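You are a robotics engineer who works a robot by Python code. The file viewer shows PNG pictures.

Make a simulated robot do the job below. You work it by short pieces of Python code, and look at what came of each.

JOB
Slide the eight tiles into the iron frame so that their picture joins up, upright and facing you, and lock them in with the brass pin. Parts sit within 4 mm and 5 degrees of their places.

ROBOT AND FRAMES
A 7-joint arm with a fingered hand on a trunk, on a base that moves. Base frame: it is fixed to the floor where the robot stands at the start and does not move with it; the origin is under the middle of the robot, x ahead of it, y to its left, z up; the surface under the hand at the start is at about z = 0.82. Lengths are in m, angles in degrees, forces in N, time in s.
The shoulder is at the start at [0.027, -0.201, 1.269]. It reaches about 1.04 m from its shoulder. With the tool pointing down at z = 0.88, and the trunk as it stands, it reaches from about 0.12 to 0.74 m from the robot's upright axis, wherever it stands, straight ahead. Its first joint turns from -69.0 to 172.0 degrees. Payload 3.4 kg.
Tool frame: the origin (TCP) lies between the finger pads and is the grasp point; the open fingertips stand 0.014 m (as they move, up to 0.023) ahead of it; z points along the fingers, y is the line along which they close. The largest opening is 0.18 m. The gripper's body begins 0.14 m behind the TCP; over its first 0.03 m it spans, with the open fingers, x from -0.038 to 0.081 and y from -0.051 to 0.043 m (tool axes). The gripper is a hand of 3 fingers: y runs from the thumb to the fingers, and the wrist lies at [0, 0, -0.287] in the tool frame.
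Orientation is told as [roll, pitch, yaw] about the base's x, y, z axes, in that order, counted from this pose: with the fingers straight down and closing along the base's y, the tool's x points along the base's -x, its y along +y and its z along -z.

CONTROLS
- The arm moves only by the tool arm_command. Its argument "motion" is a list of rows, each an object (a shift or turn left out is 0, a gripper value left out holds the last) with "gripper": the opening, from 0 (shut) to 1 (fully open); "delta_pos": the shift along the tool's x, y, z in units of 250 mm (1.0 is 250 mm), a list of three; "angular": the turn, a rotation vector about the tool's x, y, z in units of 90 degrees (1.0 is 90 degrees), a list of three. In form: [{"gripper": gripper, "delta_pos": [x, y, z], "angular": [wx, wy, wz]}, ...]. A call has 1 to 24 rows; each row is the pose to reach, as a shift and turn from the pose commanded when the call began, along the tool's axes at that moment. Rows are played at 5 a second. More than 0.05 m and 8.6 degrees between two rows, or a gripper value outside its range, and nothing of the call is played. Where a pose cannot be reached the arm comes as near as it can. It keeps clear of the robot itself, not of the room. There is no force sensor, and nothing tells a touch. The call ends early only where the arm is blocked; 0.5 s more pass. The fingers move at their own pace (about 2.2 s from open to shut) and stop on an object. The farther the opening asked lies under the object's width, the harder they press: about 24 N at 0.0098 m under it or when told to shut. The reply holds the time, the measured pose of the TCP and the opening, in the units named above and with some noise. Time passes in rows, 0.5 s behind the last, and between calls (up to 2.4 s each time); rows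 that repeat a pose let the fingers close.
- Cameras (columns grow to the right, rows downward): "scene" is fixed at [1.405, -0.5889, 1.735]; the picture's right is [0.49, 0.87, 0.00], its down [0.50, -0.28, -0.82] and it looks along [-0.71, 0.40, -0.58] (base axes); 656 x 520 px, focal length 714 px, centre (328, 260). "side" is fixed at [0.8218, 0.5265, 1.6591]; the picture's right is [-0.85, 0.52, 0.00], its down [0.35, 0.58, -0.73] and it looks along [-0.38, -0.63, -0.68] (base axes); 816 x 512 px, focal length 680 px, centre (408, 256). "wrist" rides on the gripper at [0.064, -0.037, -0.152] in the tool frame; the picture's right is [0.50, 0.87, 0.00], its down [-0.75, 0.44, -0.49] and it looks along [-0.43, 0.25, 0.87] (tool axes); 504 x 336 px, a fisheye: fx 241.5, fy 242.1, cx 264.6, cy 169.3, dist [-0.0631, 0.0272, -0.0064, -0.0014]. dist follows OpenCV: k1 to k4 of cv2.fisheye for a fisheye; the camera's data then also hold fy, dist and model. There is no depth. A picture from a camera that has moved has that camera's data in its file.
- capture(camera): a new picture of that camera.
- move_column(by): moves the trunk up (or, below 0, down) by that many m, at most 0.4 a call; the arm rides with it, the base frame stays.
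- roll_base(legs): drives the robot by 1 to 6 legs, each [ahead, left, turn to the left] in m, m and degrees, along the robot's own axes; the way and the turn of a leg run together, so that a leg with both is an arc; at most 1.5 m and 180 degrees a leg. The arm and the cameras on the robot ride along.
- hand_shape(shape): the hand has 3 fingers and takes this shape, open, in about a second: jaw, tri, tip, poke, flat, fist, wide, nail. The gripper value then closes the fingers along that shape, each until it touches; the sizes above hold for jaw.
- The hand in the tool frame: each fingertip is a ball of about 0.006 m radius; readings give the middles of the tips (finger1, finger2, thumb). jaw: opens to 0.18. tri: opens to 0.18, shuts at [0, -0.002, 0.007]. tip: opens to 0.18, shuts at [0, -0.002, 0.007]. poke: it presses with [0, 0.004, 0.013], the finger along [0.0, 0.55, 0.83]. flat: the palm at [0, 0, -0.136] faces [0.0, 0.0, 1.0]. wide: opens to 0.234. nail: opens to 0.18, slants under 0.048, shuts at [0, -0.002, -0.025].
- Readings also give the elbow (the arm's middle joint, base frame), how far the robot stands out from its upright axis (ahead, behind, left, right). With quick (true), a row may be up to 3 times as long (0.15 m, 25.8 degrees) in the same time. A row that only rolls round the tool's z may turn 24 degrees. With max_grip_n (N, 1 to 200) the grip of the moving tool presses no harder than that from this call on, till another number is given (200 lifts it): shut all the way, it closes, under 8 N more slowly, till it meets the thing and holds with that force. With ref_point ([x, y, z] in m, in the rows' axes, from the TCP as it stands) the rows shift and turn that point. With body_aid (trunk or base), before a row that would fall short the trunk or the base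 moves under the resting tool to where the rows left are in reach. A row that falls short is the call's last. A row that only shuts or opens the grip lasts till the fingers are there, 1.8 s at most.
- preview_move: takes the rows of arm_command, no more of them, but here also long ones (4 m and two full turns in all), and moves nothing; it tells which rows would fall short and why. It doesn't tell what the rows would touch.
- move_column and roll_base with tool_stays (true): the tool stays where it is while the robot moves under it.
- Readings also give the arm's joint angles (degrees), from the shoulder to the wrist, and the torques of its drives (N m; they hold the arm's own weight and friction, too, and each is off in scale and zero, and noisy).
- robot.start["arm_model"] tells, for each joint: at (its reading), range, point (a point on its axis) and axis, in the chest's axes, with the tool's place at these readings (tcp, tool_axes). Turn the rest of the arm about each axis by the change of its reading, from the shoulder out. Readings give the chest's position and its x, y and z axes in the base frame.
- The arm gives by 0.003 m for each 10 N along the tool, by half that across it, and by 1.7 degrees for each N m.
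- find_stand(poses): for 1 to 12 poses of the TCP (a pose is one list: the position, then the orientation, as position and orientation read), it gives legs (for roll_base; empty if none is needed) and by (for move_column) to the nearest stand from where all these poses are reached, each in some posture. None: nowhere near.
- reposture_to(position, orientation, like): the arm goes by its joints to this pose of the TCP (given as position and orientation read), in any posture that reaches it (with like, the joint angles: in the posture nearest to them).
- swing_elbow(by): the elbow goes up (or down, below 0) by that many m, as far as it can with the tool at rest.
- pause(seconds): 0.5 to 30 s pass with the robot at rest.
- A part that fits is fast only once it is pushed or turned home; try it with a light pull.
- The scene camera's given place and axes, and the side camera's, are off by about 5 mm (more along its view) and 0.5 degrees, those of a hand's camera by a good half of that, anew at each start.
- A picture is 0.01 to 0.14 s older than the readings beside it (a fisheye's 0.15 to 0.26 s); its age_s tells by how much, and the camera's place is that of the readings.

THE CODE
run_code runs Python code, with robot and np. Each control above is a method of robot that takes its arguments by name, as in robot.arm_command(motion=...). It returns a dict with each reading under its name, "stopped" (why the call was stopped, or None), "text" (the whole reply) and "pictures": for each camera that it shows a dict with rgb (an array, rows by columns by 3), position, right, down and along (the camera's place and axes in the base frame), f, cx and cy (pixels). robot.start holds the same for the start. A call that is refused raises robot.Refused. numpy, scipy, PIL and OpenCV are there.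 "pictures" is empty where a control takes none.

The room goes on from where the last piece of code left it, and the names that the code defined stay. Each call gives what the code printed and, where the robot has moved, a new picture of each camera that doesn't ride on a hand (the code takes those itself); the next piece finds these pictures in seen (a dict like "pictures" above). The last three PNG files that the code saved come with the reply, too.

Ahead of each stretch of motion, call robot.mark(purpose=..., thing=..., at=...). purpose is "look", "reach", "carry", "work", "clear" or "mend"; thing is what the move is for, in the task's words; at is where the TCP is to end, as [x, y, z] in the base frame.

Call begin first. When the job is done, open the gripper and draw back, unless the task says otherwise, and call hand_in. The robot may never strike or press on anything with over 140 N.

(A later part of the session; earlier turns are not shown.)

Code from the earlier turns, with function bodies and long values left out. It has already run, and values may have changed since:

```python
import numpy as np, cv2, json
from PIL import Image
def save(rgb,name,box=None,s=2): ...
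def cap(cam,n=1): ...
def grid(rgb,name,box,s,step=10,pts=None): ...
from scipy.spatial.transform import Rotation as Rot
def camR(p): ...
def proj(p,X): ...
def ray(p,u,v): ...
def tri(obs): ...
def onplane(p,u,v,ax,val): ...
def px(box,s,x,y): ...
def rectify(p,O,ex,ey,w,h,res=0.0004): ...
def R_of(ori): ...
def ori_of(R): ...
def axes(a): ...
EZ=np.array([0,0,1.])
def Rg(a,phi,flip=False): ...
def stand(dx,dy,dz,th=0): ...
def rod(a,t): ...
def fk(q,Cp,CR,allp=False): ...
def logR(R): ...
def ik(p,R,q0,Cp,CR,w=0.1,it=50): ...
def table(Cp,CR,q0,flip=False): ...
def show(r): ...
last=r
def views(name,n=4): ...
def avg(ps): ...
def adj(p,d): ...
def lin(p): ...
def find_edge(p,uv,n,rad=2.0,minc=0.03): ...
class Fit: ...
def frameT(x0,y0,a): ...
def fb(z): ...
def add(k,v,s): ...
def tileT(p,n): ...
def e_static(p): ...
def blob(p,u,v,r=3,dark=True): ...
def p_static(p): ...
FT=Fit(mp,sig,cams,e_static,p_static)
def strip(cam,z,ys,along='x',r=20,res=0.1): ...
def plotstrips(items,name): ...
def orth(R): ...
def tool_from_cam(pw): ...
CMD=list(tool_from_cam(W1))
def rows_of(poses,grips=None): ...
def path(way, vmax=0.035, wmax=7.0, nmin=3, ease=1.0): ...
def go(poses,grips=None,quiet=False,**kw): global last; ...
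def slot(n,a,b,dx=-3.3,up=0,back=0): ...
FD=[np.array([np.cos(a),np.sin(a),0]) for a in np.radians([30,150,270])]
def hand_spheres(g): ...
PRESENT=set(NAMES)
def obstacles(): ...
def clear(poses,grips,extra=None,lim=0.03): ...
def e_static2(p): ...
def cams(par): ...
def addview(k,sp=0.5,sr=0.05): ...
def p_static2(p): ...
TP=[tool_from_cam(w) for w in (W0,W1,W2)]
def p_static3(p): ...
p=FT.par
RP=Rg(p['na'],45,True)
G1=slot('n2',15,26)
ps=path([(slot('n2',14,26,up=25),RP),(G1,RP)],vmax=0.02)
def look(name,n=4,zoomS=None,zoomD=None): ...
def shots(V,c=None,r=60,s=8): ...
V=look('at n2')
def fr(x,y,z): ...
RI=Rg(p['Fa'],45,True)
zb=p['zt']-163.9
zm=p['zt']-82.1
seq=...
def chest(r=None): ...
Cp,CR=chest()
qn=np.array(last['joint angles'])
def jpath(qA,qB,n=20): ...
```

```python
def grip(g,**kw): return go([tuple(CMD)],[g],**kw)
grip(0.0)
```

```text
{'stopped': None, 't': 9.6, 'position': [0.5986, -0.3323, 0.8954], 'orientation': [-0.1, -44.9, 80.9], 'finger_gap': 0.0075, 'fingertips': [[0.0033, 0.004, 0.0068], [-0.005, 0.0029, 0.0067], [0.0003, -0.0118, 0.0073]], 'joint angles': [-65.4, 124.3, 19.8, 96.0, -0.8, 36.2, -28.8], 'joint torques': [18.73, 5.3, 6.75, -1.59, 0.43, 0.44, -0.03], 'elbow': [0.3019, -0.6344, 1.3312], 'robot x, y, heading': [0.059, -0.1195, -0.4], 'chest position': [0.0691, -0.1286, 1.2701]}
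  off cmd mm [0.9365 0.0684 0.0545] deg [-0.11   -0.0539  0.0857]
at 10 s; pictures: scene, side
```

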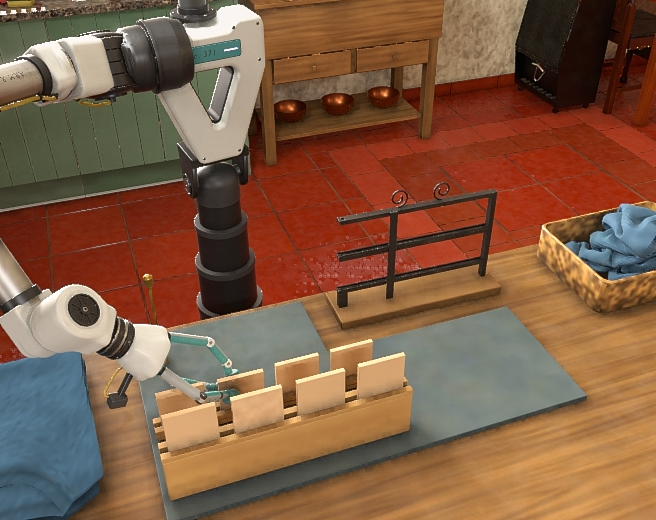

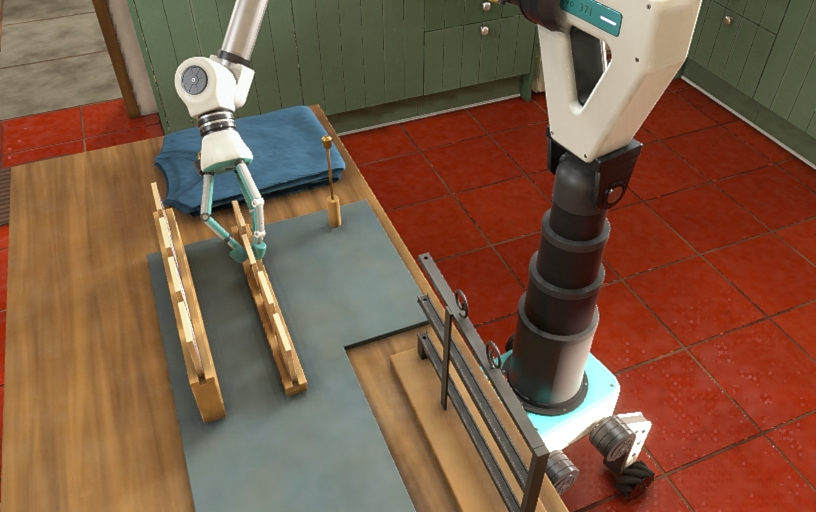

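```python
V=look('grip n2');shots(V)
```

```text
cam-tool off cmd [ 0.4858 -0.1579  0.1256] [-0.1819 -0.03    0.1218]
at 10 s; pictures: s0.png, d0.png, w0.png
```

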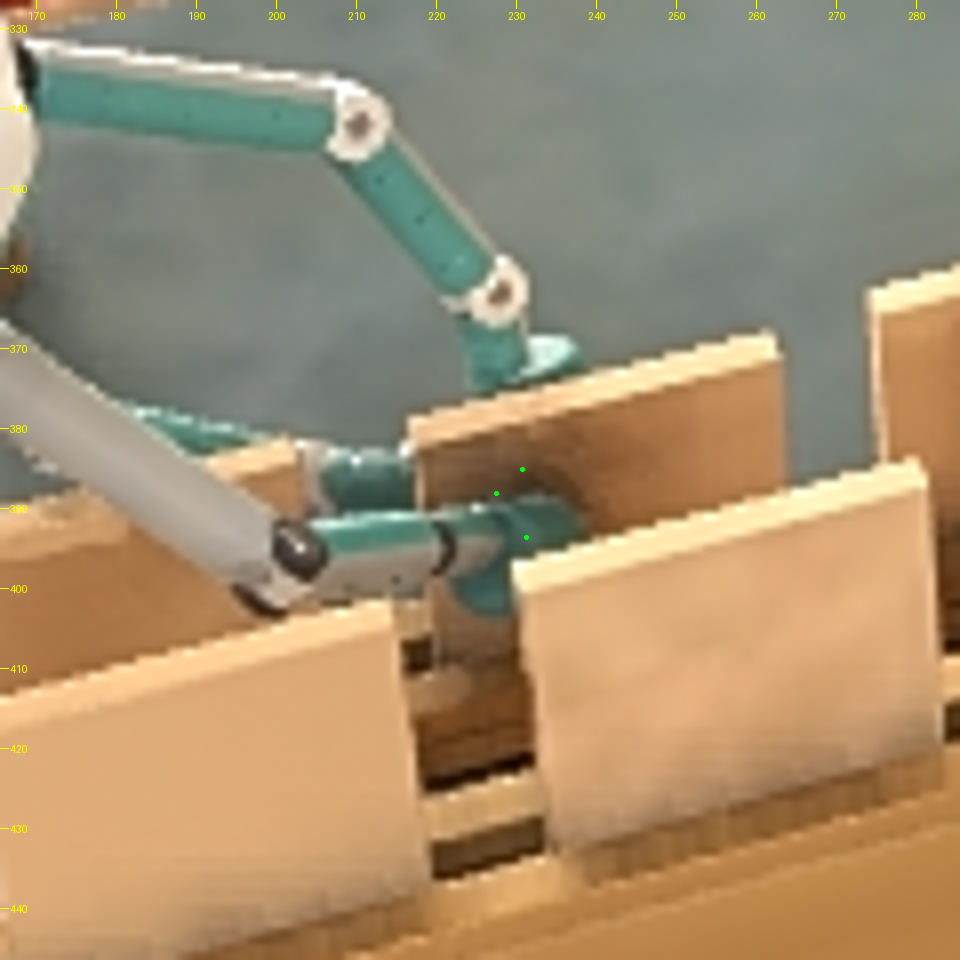

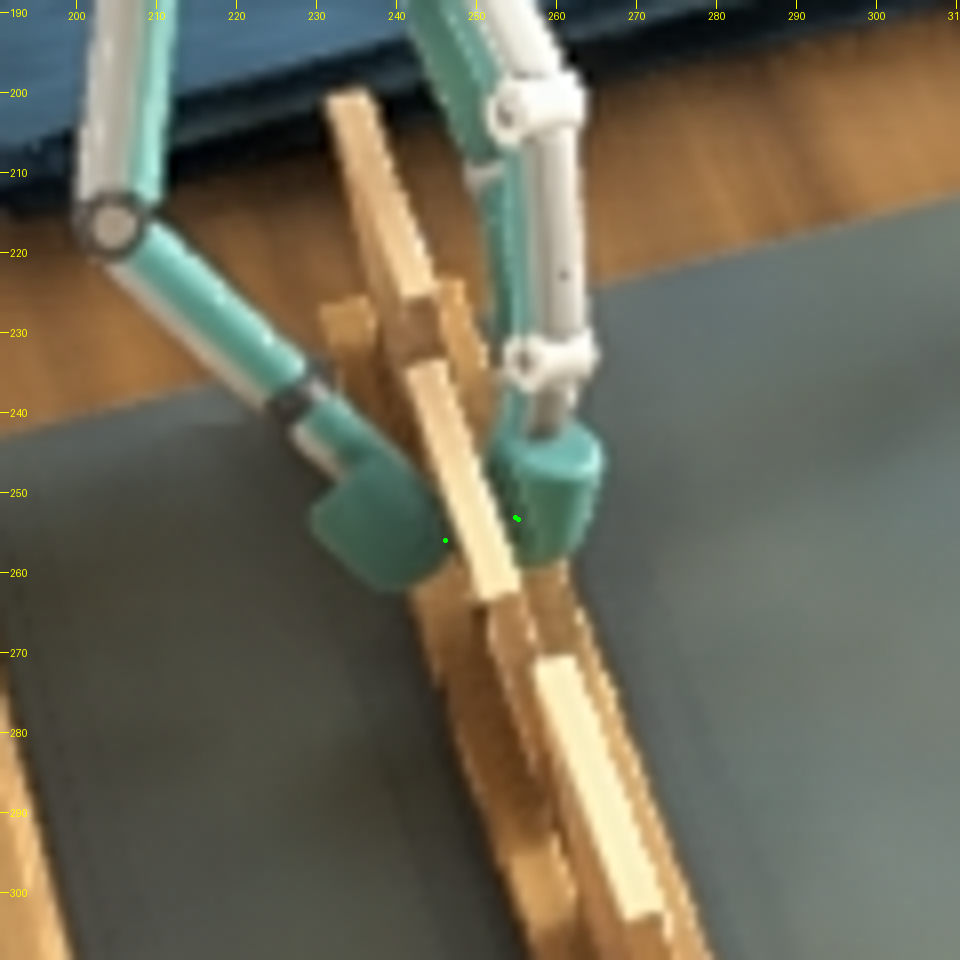

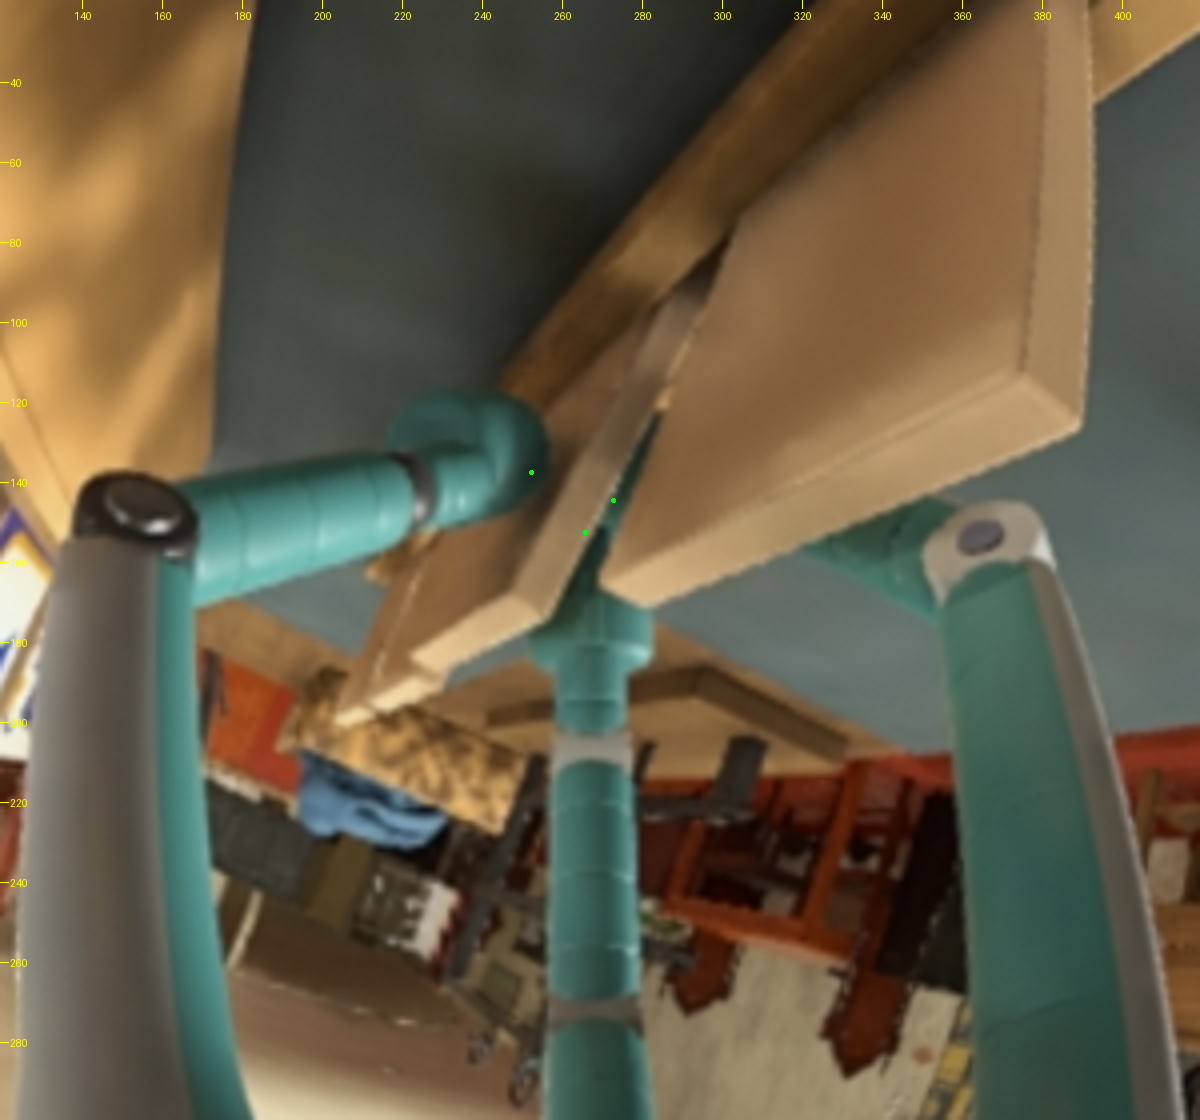

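```python
uS=proj(V['Sc'],V['Pt'])[0].astype(int)-60;uD=proj(V['Dc'],V['Pt'])[0].astype(int)-60;bW=(120,20)
for n,o in {'thumb knuckle':[(V['Sc'],*px(uS,8,280,572)),(V['Dc'],*px(uD,8,115,240)),(V['Wc'],*px(bW,4,135,545))],
 'thumb joint':[(V['Sc'],*px(uS,8,443,548)),(V['Dc'],*px(uD,8,300,398)),(V['Wc'],*px(bW,4,412,485))],
 'thumb pad':[(V['Sc'],*px(uS,8,515,555)),(V['Dc'],*px(uD,8,385,522)),(V['Wc'],*px(bW,4,468,445))],
 'f2 knuckle':[(V['Sc'],*px(uS,8,352,112)),(V['Dc'],*px(uD,8,538,108)),(V['Wc'],*px(bW,4,595,1010))],
 'f2 joint':[(V['Sc'],*px(uS,8,494,285)),(V['Dc'],*px(uD,8,552,358)),(V['Wc'],*px(bW,4,592,748))]}.items():
    X,r_=tri(o);Y=V['Rt'].T@(X-V['Pt'])*1e3;print(n,Y,np.hypot(*Y[:2]).round(1),r_)
def hand_spheres(g,tips=None):
    S=[]
    for j,d in enumerate(FD):
        r=(6.5+89.5*g) if tips is None else float(tips[j]@d)*1e3
        k=np.clip((r-10)/86,0,1)
        pts=[(33,-140),(56+22*k,-70),(r+21*(1-k)**1.5,-21),(r+8*(1-k),-5)]
        for (r0,z0),(r1,z1) in zip(pts[:-1],pts[1:]):
            for t in np.linspace(0,1,8 if z0<-60 else 3,endpoint=False): S.append([*(d*(r0+(r1-r0)*t)+EZ*(z0+(z1-z0)*t)),8.5 if z0<-100 else 7,0])
        S.append([*(d*pts[1][0]+EZ*pts[1][1]),10,0])
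        S.append([*(d*(r+5+7*(1-k))+EZ*1),11.5,0]);S.append([*(d*(r+5+1*(1-k))+EZ*6),8.5,0]);S.append([*(d*r+EZ*7),5,0])
    for z,rr in ((-165,50),(-195,45),(-230,40),(-287,70)): S.append([0,0,z,rr,1])
    S.append([70,-40,-165,24,2])
    S=np.array(S,float);S[:,:4]*=1e-3
    return S
TS=0.075;TT=0.008
def occluded(cam,X,sph,boxes):
    o=cam['position'];D=X-o;L=np.linalg.norm(D,axis=1);D=D/L[:,None];occ=np.zeros(len(X),bool)
    if sph is not None:
        c=sph[:,:3]-o;t=D@c.T;d2=(c**2).sum(1)[None]-t**2
        occ|=((d2<(sph[:,3][None])**2)&(t>0.01)&(t<L[:,None]+0.004)).any(1)
    for (b0_,B,lo,hi) in boxes:
        oo=B@(o-b0_);dd=D@B.T;dd=np.where(np.abs(dd)<1e-9,1e-9,dd);t0=(lo-oo)/dd;t1=(hi-oo)/dd
        tn=np.minimum(t0,t1).max(1);tf=np.maximum(t0,t1).min(1);occ|=(tn<tf)&(tn>0)&(tn<L-0.001)
    return occ
def box_edges(cam,c,R,h,sph,boxes,minsep=2.2):
    # R columns: normal, slide, up; returns local edge pieces that are in sight
    out=[];lc=R.T@(cam['position']-c)
    for ax in range(3):
        o1,o2=[a for a in range(3) if a!=ax]
        for s1 in (-1,1):
            for s2 in (-1,1):
                v1=s1*lc[o1]>h[o1];v2=s2*lc[o2]>h[o2]
                if not(v1 or v2): continue
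                A=np.zeros(3);A[o1]=s1*h[o1];A[o2]=s2*h[o2];Bv=A.copy();A[ax]=-h[ax];Bv[ax]=h[ax]
                m=(A+Bv)/2;e=proj(cam,[c+R@A,c+R@Bv]);dv=e[1]-e[0];ln=np.linalg.norm(dv)
                if ln<4: continue
                e2=proj(cam,[c+R@m,c+R@(m+(Bv-A)*.01)]);dv=e2[1]-e2[0];nn=np.array([-dv[1],dv[0]])/np.linalg.norm(dv)
                sep=[]
                for oo,vis in ((o2,v1),(o1,v2)):
                    if vis:
                        m2=m.copy();m2[oo]*=-1;sep.append(abs((proj(cam,c+R@m2)[0]-e2[0])@nn))
                if min(sep)<minsep and (v1 and v2): continue
                mg=min(0.35,2.0/ln+0.03);ts=np.linspace(mg,1-mg,25);X=c+(A+(Bv-A)*ts[:,None])@R.T
                ok=~occluded(cam,X,sph,boxes);i=0
                while i<25:
                    if ok[i]:
                        j=i
                        while j<24 and ok[j+1]: j+=1
                        if (ts[j]-ts[i])*ln>1.0: out.append((A,Bv,ts[i],ts[j]))
                        i=j+1
                    else: i+=1
    return out
def Raxes(a): 
    ex,ey=axes(a);return np.array([ex,ey,EZ]).T
def fit_tile(V,c0,R0,use=('Sc','Dc','Wc'),skip=(),rads=(4,2.5,1.5,1.0),sp=6,sr=5,wfree=0.4):
    sph=hand_spheres(0,V['tips']);sph=sph[sph[:,4]<2];Xs=V['Pt']+sph[:,:3]@V['Rt'].T;sph=np.c_[Xs,sph[:,3]+0.002]
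    boxes=[v for k,v in obstacles().items() if k not in skip and k!='table']
    for k in use: lin(V[k])
    par={k:0. for k in ['x','y','z','rx','ry','rz','w0','w1','w2']};sg=dict(zip(par,[sp,sp,sp,sr,sr,sr,wfree,wfree,wfree]))
    pose=lambda q:(c0+R0@np.array([q['x'],q['y'],q['z']])*1e-3,R0@Rot.from_rotvec(np.radians([q['rx'],q['ry'],q['rz']])).as_matrix())
    def camf(q):
        C={k:V[k] for k in use}
        if 'Wc' in C: C['Wc']=dict(C['Wc']);C['Wc']['position']=V['Wc']['position']+np.array([q['w0'],q['w1'],q['w2']])*1e-3
        return C
    EL=[]
    def edgef(q):
        c,R=pose(q);return [(k,c+R@A,c+R@B,t0,t1) for k,A,B,t0,t1 in EL]
    F=Fit(par,sg,camf,edgef);h=np.array([TT,TS,TS])/2
    for rad in rads:
        c,R=pose(F.par);EL[:]=[(k,*e) for k in use for e in box_edges(V[k],c,R,h,sph,boxes)]
        F.measure(rad);F.solve()
    F.c,F.R=pose(F.par);return F
def drawfit(F,V,r=50,s=8,wbox=(160,40,380,260)):
    ims=[]
    for k in ('Sc','Dc'):
        u=proj(V[k],F.c)[0].astype(int);F.draw(k,'t.png',(u[0]-r,u[1]-r,u[0]+r,u[1]+r),700/(2*r));ims.append(np.array(Image.open('t.png'))[:699,:699])
    import os;os.remove('t.png')
    Image.fromarray(np.hstack(ims)).save('s0.png');F.draw('Wc','w0.png',wbox,4)
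def rel(c,R,O,a):
    B=Raxes(a);return B.T@(c-O)*1e3,np.degrees(logR(B.T@R))
def slotc(n): return slot(n,37.5,37.5,dx=0)
PRESENT.discard('n2')
c0=slotc('n2')+axes(p['na'])[0]*0.0025;R0_=Raxes(p['na'])@Rot.from_rotvec(np.radians([0,4,0])).as_matrix()
F=fit_tile(V,c0,R0_,rads=(2.5,1.5,1.0));F.report();print(rel(F.c,F.R,slotc('n2'),p['na']));drawfit(F,V)
```

```text
thumb knuckle [  0.3003 -58.9594 -69.8918] 59.0 [array([-0. ,  0.5]), array([0.3, 0. ]), array([-0.5,  1.2])]
thumb joint [ -0.614  -32.2636 -25.8044] 32.3 [array([-1.9,  0.3]), array([0.5, 1.8]), array([-2.6,  3.5])]
thumb pad [  0.2903 -23.1499   0.5398] 23.2 [array([-0.1,  1.2]), array([-0.3,  0.2]), array([1.4, 3.2])]
f2 knuckle [-47.1265  27.0446 -67.6718] 54.3 [array([-0.6,  0.8]), array([0.8, 1.1]), array([-1.6,  3.3])]
f2 joint [-31.4175  17.7322 -20.2687] 36.1 [array([-0.7,  0.3]), array([0.8, 0.4]), array([-1.9,  0.6])]
x=-1.67(0.14) y=0.89(0.16) z=-0.25(0.19) rx=0.31(0.15) ry=1.44(0.18) rz=-0.23(0.14) w0=-0.24(0.16) w1=0.25(0.38) w2=1.41(0.22) cost 33.6
(array([ 0.8148,  0.8858, -0.1292]), array([ 0.3056,  5.4404, -0.2361]))
at 10 s; pictures: s0.png, w0.png
```

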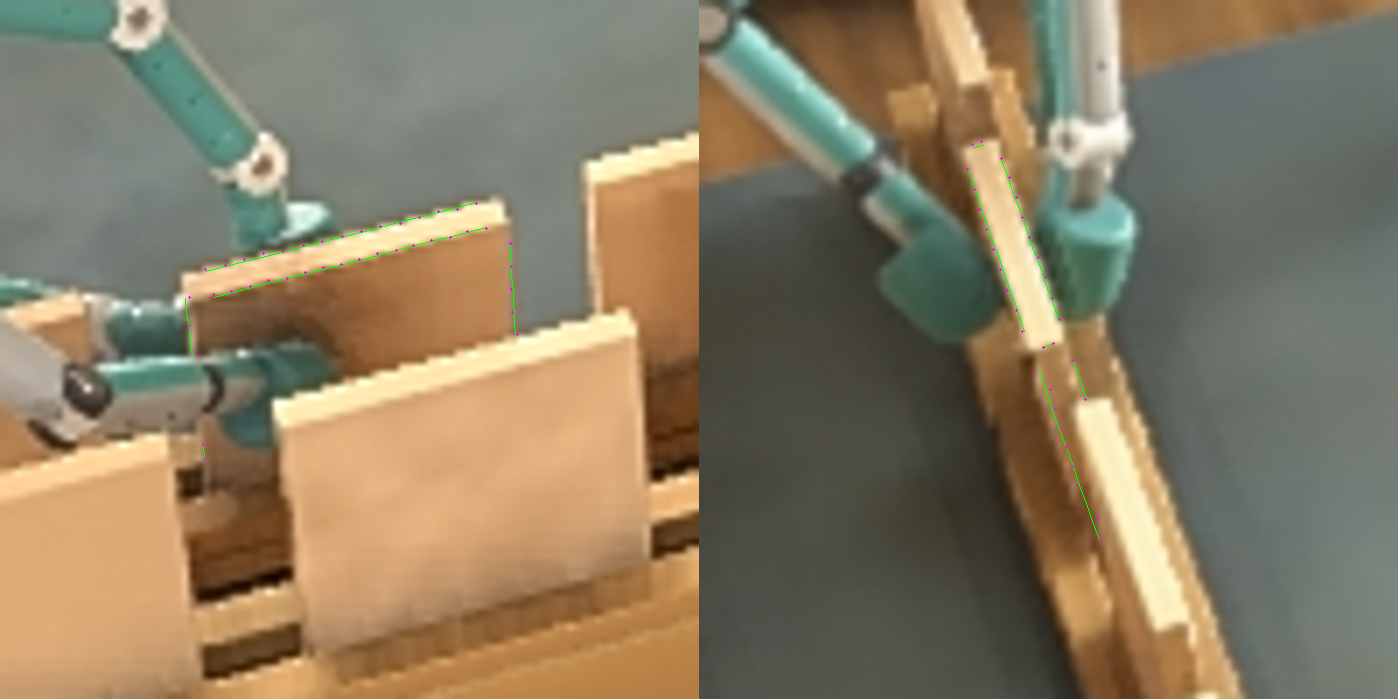

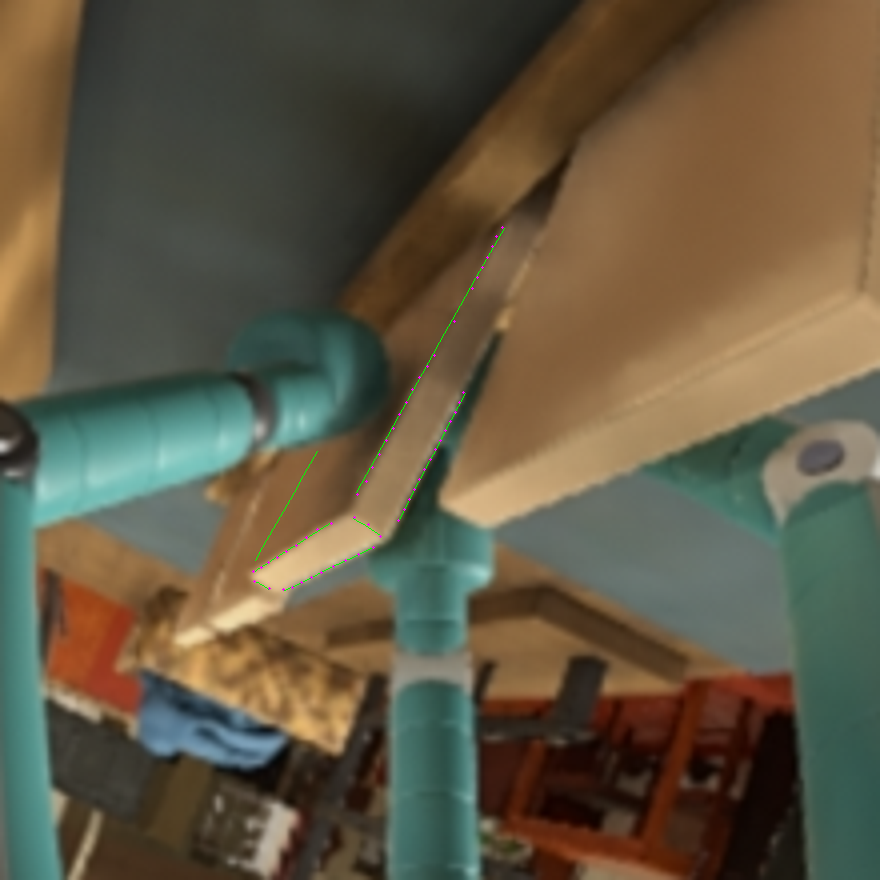

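```python
def inhand(F,V): return V['Rt'].T@(F.c-V['Pt']),V['Rt'].T@F.R
def tilepts(IH):
    g=np.array([[x,y,z] for x in (-.004,.004) for y in np.linspace(-.0375,.0375,5) for z in np.linspace(-.0375,.0375,5)])
    return IH[0]+g@IH[1].T
IH=inhand(F,V);print(IH)
def armclear(q):
    pts=fk(q,*chest(),True)[2];pin=np.array([p['px'],p['py'],p['pz']])*1e-3
    seg=np.vstack([np.linspace(pts[3],pts[4],5),np.linspace(pts[4],pts[5],10)])
    dz=np.maximum(seg[:,2]-pin[2],0);return np.hypot(np.linalg.norm(seg[:,:2]-pin[:2],axis=1),dz).min()-0.06
Cp,CR=chest()
for A_,B_ in [(slot('n2',15,26,up=130),fr(10,-110,1050)),(slot('n2',55,26,up=150),fr(10,-110,1060)),(np.array([0.58,-0.25,1.05]),fr(10,-110,1045))]:
    qA,e=ik(A_,RP,qn,Cp,CR,w=0.3);qB,e2=ik(B_,RI,[58,60,-65,128,-91,53,70],Cp,CR,w=0.4)
    jp=jpath(qA,qB,20);sv=list(CMD);CMD[0],CMD[1]=jp[0];clear(jp,0.0,extra=tilepts(IH),lim=0.09);CMD[:]=sv
    print(qA.round(),qB.round(),'arm-pin',min(armclear(qA+(qB-qA)*t) for t in np.linspace(0,1,20)))
```

```text
(array([-0.0083, -0.0036,  0.0249]), array([[ 0.0718, -0.7128, -0.6976],
       [-0.9954, -0.0065, -0.0958],
       [ 0.0638,  0.7013, -0.71  ]]))
rows 21 clearance: {('n3', 'held'): (np.float64(58.8), 0), ('n1', 'finger'): (np.float64(84.6), 0), ('n1', 'held'): (np.float64(58.8), 1), ('pin', 'finger'): (np.float64(10.9), 12), ('pin', 'held'): (np.float64(48.7), 10), ('pin', 'body'): (np.float64(67.5), 14), ('pin', 'camera'): (np.float64(47.7), 16), ('top rail', 'held'): (np.float64(49.0), 20), ('mid rail', 'held'): (np.float64(59.7), 20), ('top rail', 'finger'): (np.float64(87.7), 20)}
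[-46. 122.  14.  99.  -9.  45. -13.] [ 62.  66. -63. 129. -82.  55.  65.] arm-pin 0.15026593143464353
rows 21 clearance: {('n3', 'held'): (np.float64(74.8), 0), ('n1', 'held'): (np.float64(88.6), 2), ('pin', 'finger'): (np.float64(30.0), 13), ('pin', 'held'): (np.float64(57.9), 10), ('pin', 'body'): (np.float64(83.9), 14), ('pin', 'camera'): (np.float64(60.6), 16), ('top rail', 'held'): (np.float64(49.2), 20), ('mid rail', 'held'): (np.float64(66.0), 20), ('top rail', 'finger'): (np.float64(89.8), 20)}
[-46. 125.  19. 101. -10.  43.  -8.] [ 64.  66. -63. 129. -81.  56.  66.] arm-pin 0.16267909056680516
rows 21 clearance: {('n3', 'held'): (np.float64(83.3), 0), ('pin', 'finger'): (np.float64(29.1), 12), ('pin', 'held'): (np.float64(64.6), 10), ('pin', 'body'): (np.float64(78.4), 15), ('pin', 'camera'): (np.float64(51.5), 16), ('top rail', 'held'): (np.float64(49.1), 20), ('mid rail', 'held'): (np.float64(57.0), 20), ('top rail', 'finger'): (np.float64(87.0), 20)}
[-46. 125.  21. 108. -14.  37.  -2.] [ 61.  66. -63. 129. -82.  55.  65.] arm-pin 0.15227311676923616
at 10 s; pictures: none, as the robot has not moved
```

```python
A_=np.array([0.585,-0.26,1.11]);B_=fr(5,-115,1095)
ps=path([(CMD[0]+EZ*0.022,RP),(CMD[0]+[0,0.005,0.085],RP),(A_,RP)],vmax=0.03)
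clear(ps,0.0,extra=tilepts(IH))
robot.mark(purpose='carry',thing='tile A (top row, first)',at=[float(x) for x in fr(-4.5,-70,zm+50)])
go(ps,0.0)
```

```text
rows 11 clearance: {('rack n', 'finger'): (np.float64(16.7), 0), ('rack n', 'held'): (np.float64(-9.5), 0), ('n3', 'held'): (np.float64(17.6), 3), ('n1', 'finger'): (np.float64(7.2), 0), ('n1', 'held'): (np.float64(23.1), 0), ('table', 'held'): (np.float64(13.8), 0)}
{'stopped': None, 't': 12.2, 'position': [0.5862, -0.26, 1.1096], 'orientation': [-0.2, -44.8, 80.9], 'finger_gap': 0.0084, 'fingertips': [[0.0017, 0.0042, 0.0058], [-0.0053, 0.0035, 0.0068], [-0.0004, -0.0105, 0.0058]], 'joint angles': [-32.5, 132.3, 10.4, 109.1, -1.4, 41.1, -7.7], 'joint torques': [17.91, 9.45, 7.18, -3.63, 0.8, 0.26, 0.04], 'elbow': [0.2556, -0.6039, 1.4701], 'robot x, y, heading': [0.059, -0.1195, -0.4], 'chest position': [0.0672, -0.128, 1.2694]}
  off cmd mm [ 1.2  0.  -0.4] deg [-0.22   -0.108   0.0152]
at 12 s; pictures: scene, side
```

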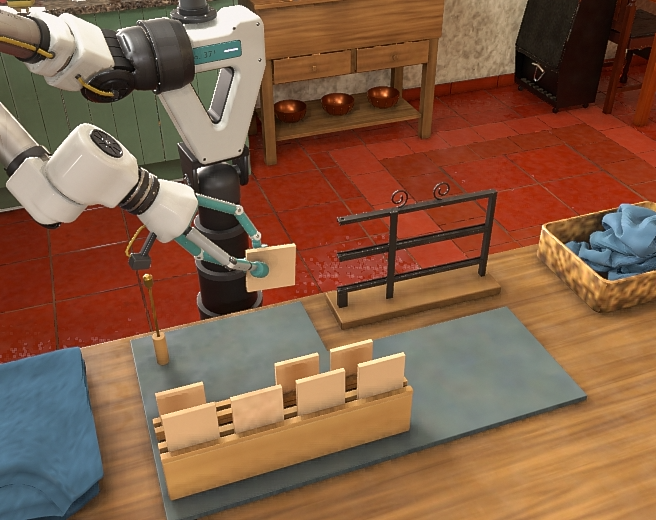

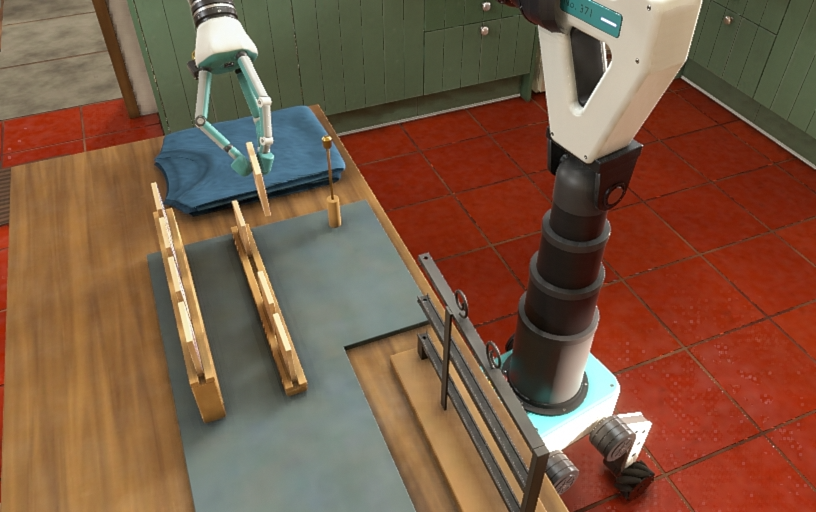

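```python
V=look('lift n2')
def held(V,IH,**kw):
    F=fit_tile(V,V['Pt']+V['Rt']@IH[0],V['Rt']@IH[1],**kw);F.report();return F
F=held(V,IH);IH2=inhand(F,V);print(rel(F.c,F.R,V['Pt'],p['na']),IH2[0]*1e3);drawfit(F,V)
```

```text
cam-tool off cmd [-0.0341 -0.2808  0.4322] [-0.2288 -0.0815  0.1363]
x=1.00(0.08) y=-1.16(0.14) z=0.04(0.13) rx=-2.13(0.12) ry=-3.29(0.08) rz=-3.26(0.09) w0=1.25(0.10) w1=0.65(0.26) w2=1.02(0.16) cost 69.2
(array([  4.6114,  22.294 , -11.824 ]), array([-2.0211,  2.0989, -3.389 ])) [-7.4784 -4.6404 24.0963]
at 12 s; pictures: s0.png, w0.png
```

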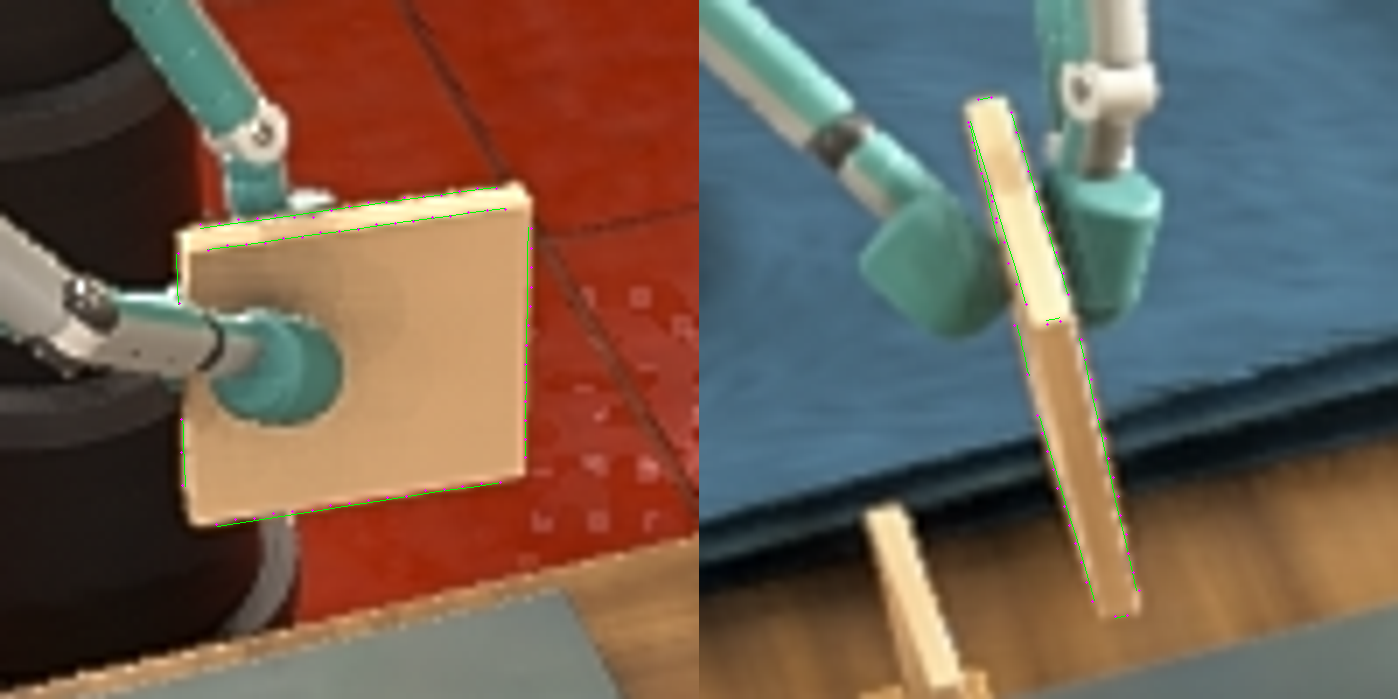

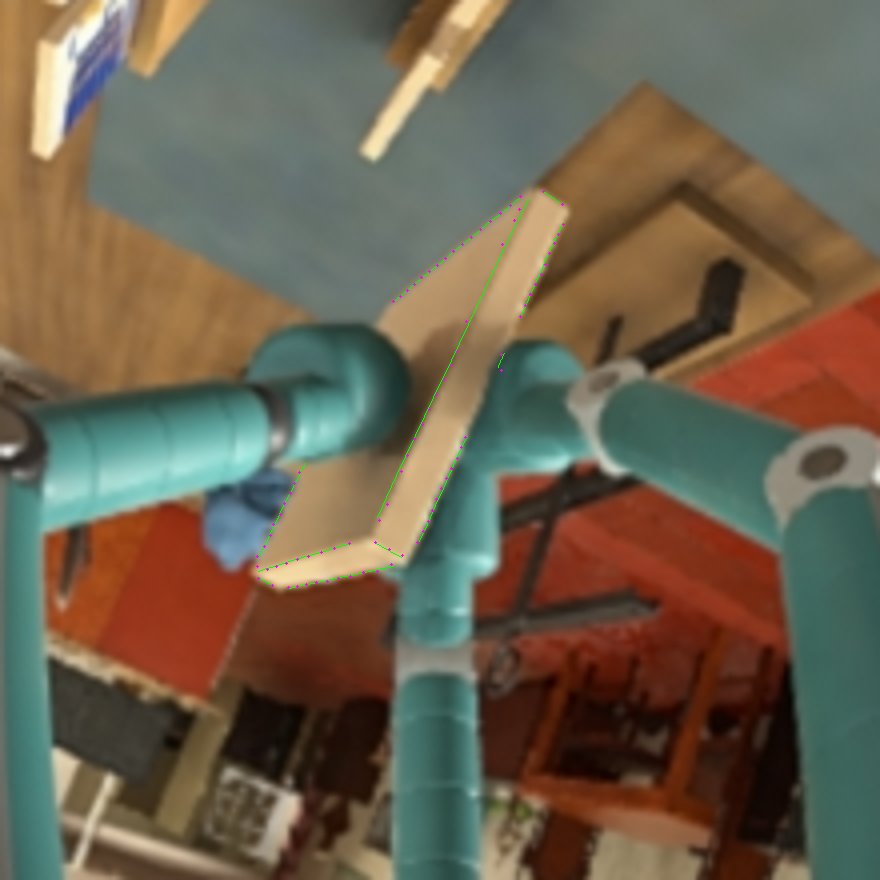

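```python
IH=IH2;Cp,CR=chest();qn=np.array(last['joint angles'])
qB,e2=ik(B_,RI,[58,60,-65,128,-91,53,70],Cp,CR,w=0.4);print(qB.round(),fk(qB,Cp,CR,True)[2][3])
jp=jpath(qn,qB,20);clear(jp,0.0,extra=tilepts(IH),lim=0.12)
print(np.array([x[0] for x in jp[::2]]))
```

```text
[ 69.  67. -62. 130. -76.  58.  67.] [ 0.251  -0.6663  1.2154]
rows 21 clearance: {('pin', 'held'): (np.float64(74.4), 10), ('pin', 'finger'): (np.float64(85.8), 13), ('pin', 'camera'): (np.float64(99.9), 16), ('top rail', 'held'): (np.float64(56.2), 20), ('mid rail', 'held'): (np.float64(96.1), 20), ('top rail', 'finger'): (np.float64(107.6), 20)}
[[ 0.582  -0.2551  1.1122]
 [ 0.5631 -0.3039  1.1276]
 [ 0.54   -0.3357  1.1337]
 [ 0.517  -0.3498  1.1318]
 [ 0.4969 -0.3471  1.1249]
 [ 0.4808 -0.3299  1.1161]
 [ 0.4683 -0.3014  1.1081]
 [ 0.4582 -0.2654  1.1022]
 [ 0.4491 -0.2259  1.0987]
 [ 0.4407 -0.1868  1.0967]
 [ 0.4334 -0.1512  1.095 ]]
at 12 s; pictures: none, as the robot has not moved
```

```python
qB2,e2=ik(B_,RI,[80,67,-75,130,-70,62,60],Cp,CR,w=0.0);print(qB2.round(),fk(qB2,Cp,CR,True)[2][3])
r=robot.reposture_to(position=[float(x) for x in B_],orientation=[float(x) for x in ori_of(RI)],like=[float(x) for x in qB2]);last=r;print(r['text'])
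CMD[0],CMD[1]=B_.copy(),RI.copy()
```

```text
[ 79.  69. -74. 130. -74.  54.  66.] [ 0.248  -0.6709  1.2424]
t: 16.9
position: [0.435, -0.1511, 1.0956]
orientation: [0.5, -45.1, 78.9]
finger_gap: 0.0083
shape: jaw
fingertips: [[0.0017, 0.0042, 0.0058], [-0.0053, 0.0035, 0.0068], [0.0005, -0.0104, 0.0062]]
joint angles: [76.5, 67.6, -70.3, 130.3, -75.4, 55.7, 68.6]
joint torques: [14.66, 1.39, 7.67, 0.27, 0.91, -0.49, 0.04]
elbow: [0.2554, -0.6648, 1.2325]
trunk travel left (down, up): [-0.375, 0.167]
robot x, y, heading: [0.059, -0.1195, -0.4]
stands out: [0.45, 0.282, 0.269, 0.627]
chest position: [0.0669, -0.1279, 1.2689]
chest axes: [[0.9997, -0.0022, -0.0262], [0.0023, 1.0, 0.0049], [0.0262, -0.005, 0.9996]]
at 17 s; pictures: scene, side
```

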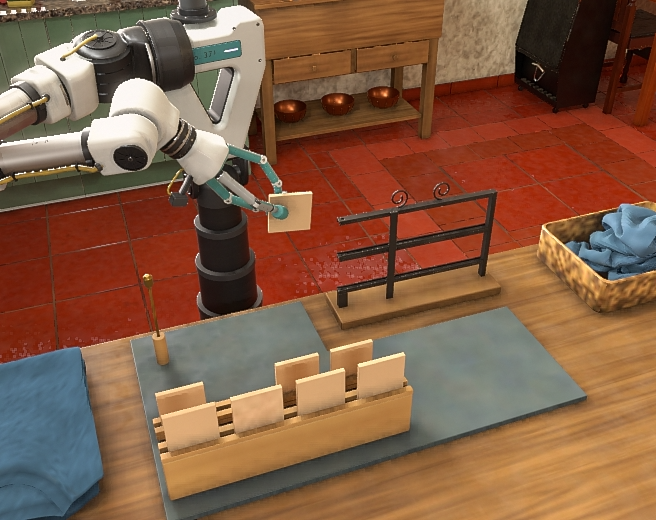

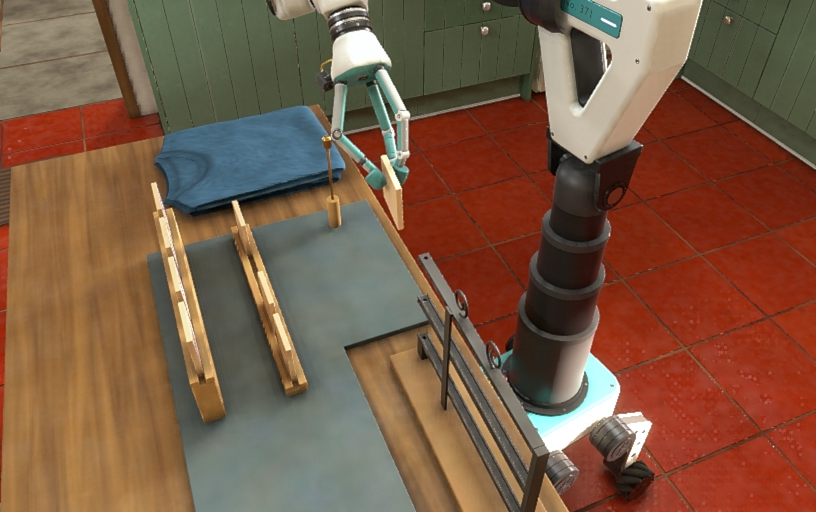

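```python
V=look('B n2')
F=held(V,IH);IH2=inhand(F,V);print(rel(F.c,F.R,V['Pt'],p['Fa']),IH2[0]*1e3,np.degrees(logR(IH[1].T@IH2[1])));drawfit(F,V)
```

```text
cam-tool off cmd [-0.7931 -0.6135  1.3334] [ 0.0761  0.3468 -0.3643]
x=0.00(0.09) y=0.18(0.14) z=-0.17(0.14) rx=-1.54(0.13) ry=0.20(0.09) rz=-0.87(0.09) w0=1.31(0.12) w1=1.06(0.27) w2=1.16(0.17) cost 69.3
(array([  4.7148,  22.4787, -11.9464]), array([-3.3552,  2.8238, -4.7208])) [-7.484  -4.6457 24.3443] [-1.5412  0.1995 -0.8747]
at 17 s; pictures: s0.png, w0.png
```

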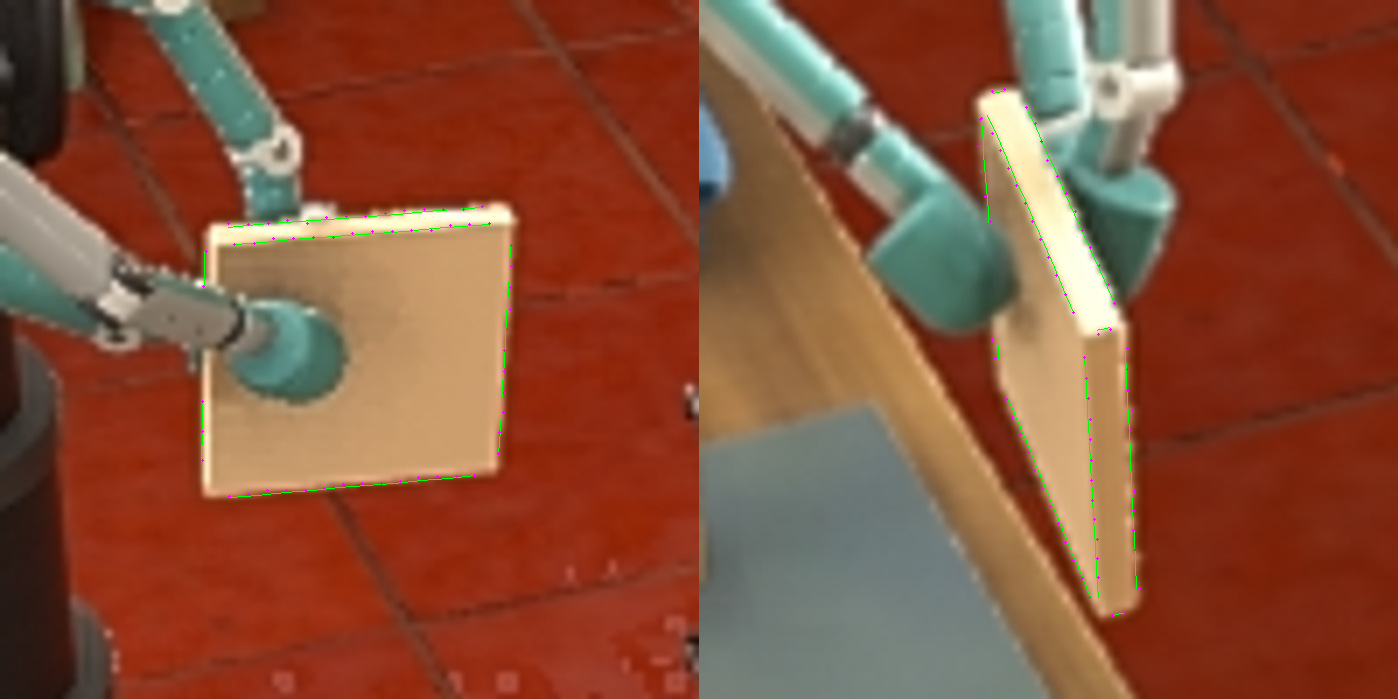

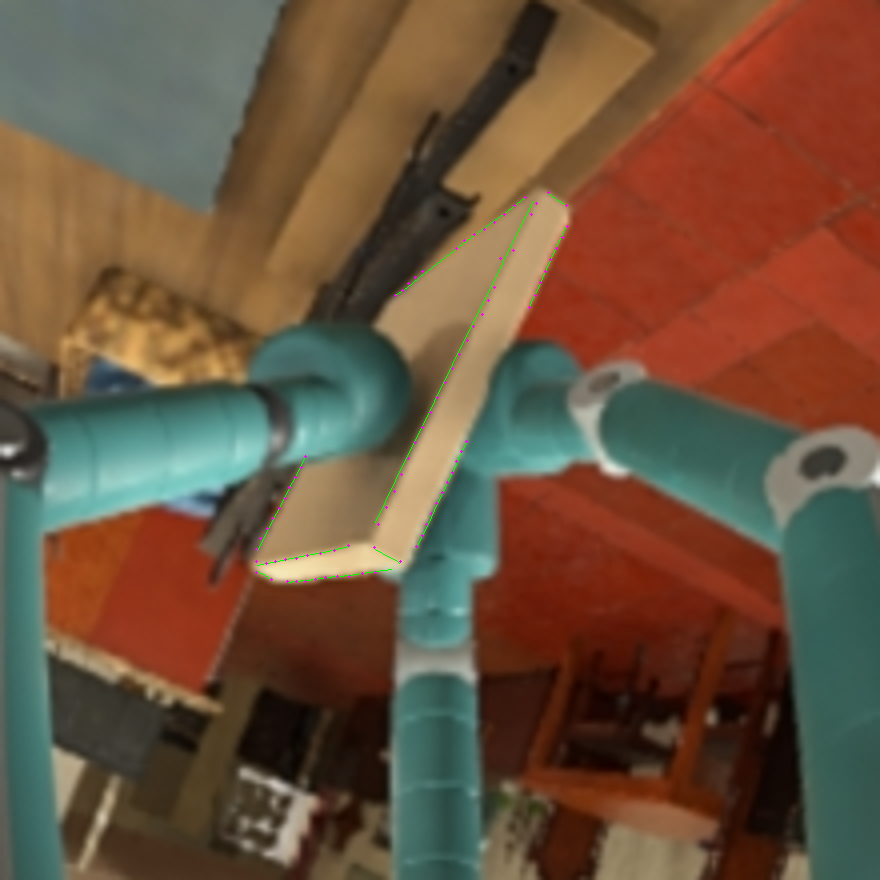

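```python
IH=IH2
ZC={'top':1001.8,'bot':920.65}
def tile_target(row,lead,dx=0,dz=0,ang=(0,0,0)):
    return fr(dx,lead-37.5,ZC[row]+dz),Raxes(FT.par['Fa'])@Rot.from_rotvec(np.radians(ang)).as_matrix()
def move_for(c_now,R_now,c_t,R_t,base=None):
    P,R=base or CMD;dR=R_t@R_now.T;return c_t+dR@(P-c_now),dR@R
tgt=move_for(F.c,F.R,*tile_target('top',-15,ang=(1.0,0,0.3)))
mid=move_for(F.c,F.R,*tile_target('top',-32,dz=12,ang=(1.0,0,0.3)))
ps=path([mid,tgt],vmax=0.03);clear(ps,0.0,extra=tilepts(IH))
go(ps,0.0)
```

```text
rows 7 clearance: {('top rail', 'held'): (np.float64(14.7), 6), ('mid rail', 'held'): (np.float64(13.4), 6)}
{'stopped': None, 't': 18.6, 'position': [0.4339, -0.1111, 1.0114], 'orientation': [-4.4, -49.3, 87.9], 'finger_gap': 0.0083, 'fingertips': [[0.0017, 0.0042, 0.0058], [-0.0053, 0.0035, 0.0068], [0.0005, -0.0104, 0.0062]], 'joint angles': [65.3, 63.3, -76.5, 127.8, -84.3, 43.5, 58.0], 'joint torques': [14.85, 3.06, 7.54, 2.65, 0.9, -0.47, 0.04], 'elbow': [0.268, -0.6519, 1.1892], 'robot x, y, heading': [0.059, -0.1195, -0.4], 'chest position': [0.0691, -0.1269, 1.2718]}
  off cmd mm [ 0.728  -0.3237  0.8483] deg [0.1634 0.1577 0.1589]
at 19 s; pictures: scene, side
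```

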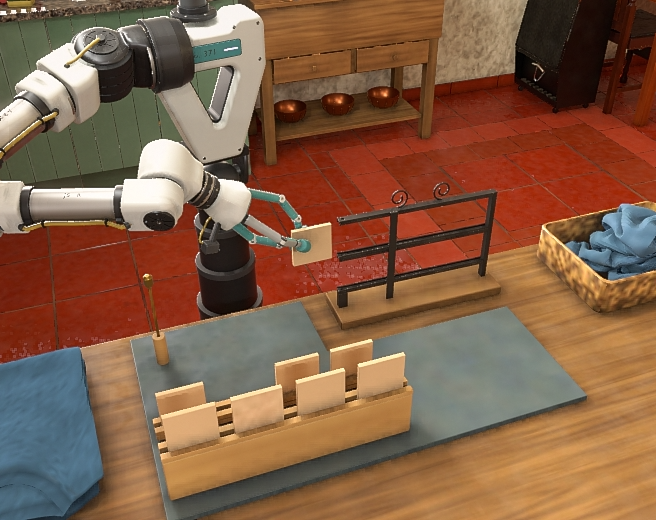

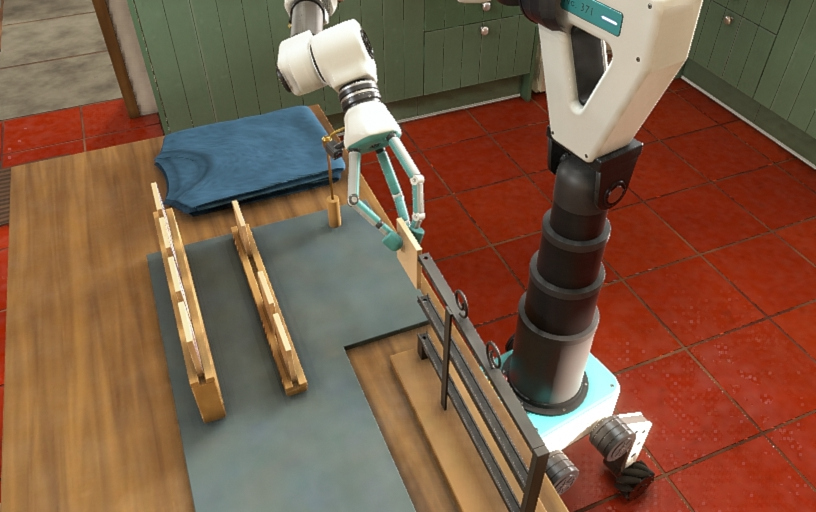

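```python
V=look('mouth n2',6)
F=held(V,IH,use=('Sc','Dc'));print('fixed only',rel(F.c,F.R,fr(0,-37.5,ZC['top']),p['Fa']))
F=held(V,IH);IH2=inhand(F,V);print(rel(F.c,F.R,fr(0,-37.5,ZC['top']),p['Fa']),IH2[0]*1e3,np.degrees(logR(IH[1].T@IH2[1])));drawfit(F,V)
grid(V['W']['rgb'],'w1.png',(170,60,340,260),6,10)
```

```text
cam-tool off cmd [-0.1608  0.0651  1.2147] [0.1421 0.1067 0.1377]
x=0.13(0.11) y=-0.25(0.15) z=0.28(0.16) rx=-0.93(0.21) ry=0.14(0.15) rz=0.43(0.17) w0=0.00(0.40) w1=0.00(0.40) w2=0.00(0.40) cost 21.1
fixed only (array([  0.4746, -14.2646,   0.3188]), array([ 0.1934, -0.1211,  1.2097]))
x=-0.11(0.10) y=-0.48(0.14) z=-0.20(0.15) rx=-0.40(0.12) ry=-0.09(0.09) rz=-0.04(0.09) w0=0.86(0.12) w1=0.77(0.27) w2=1.23(0.18) cost 65.5
(array([  0.2342, -14.496 ,  -0.1717]), array([ 0.7193, -0.3376,  0.7296])) [-7.0204 -4.4889 24.1214] [-0.4048 -0.0876 -0.0442]
at 19 s; pictures: s0.png, w0.png, w1.png
```

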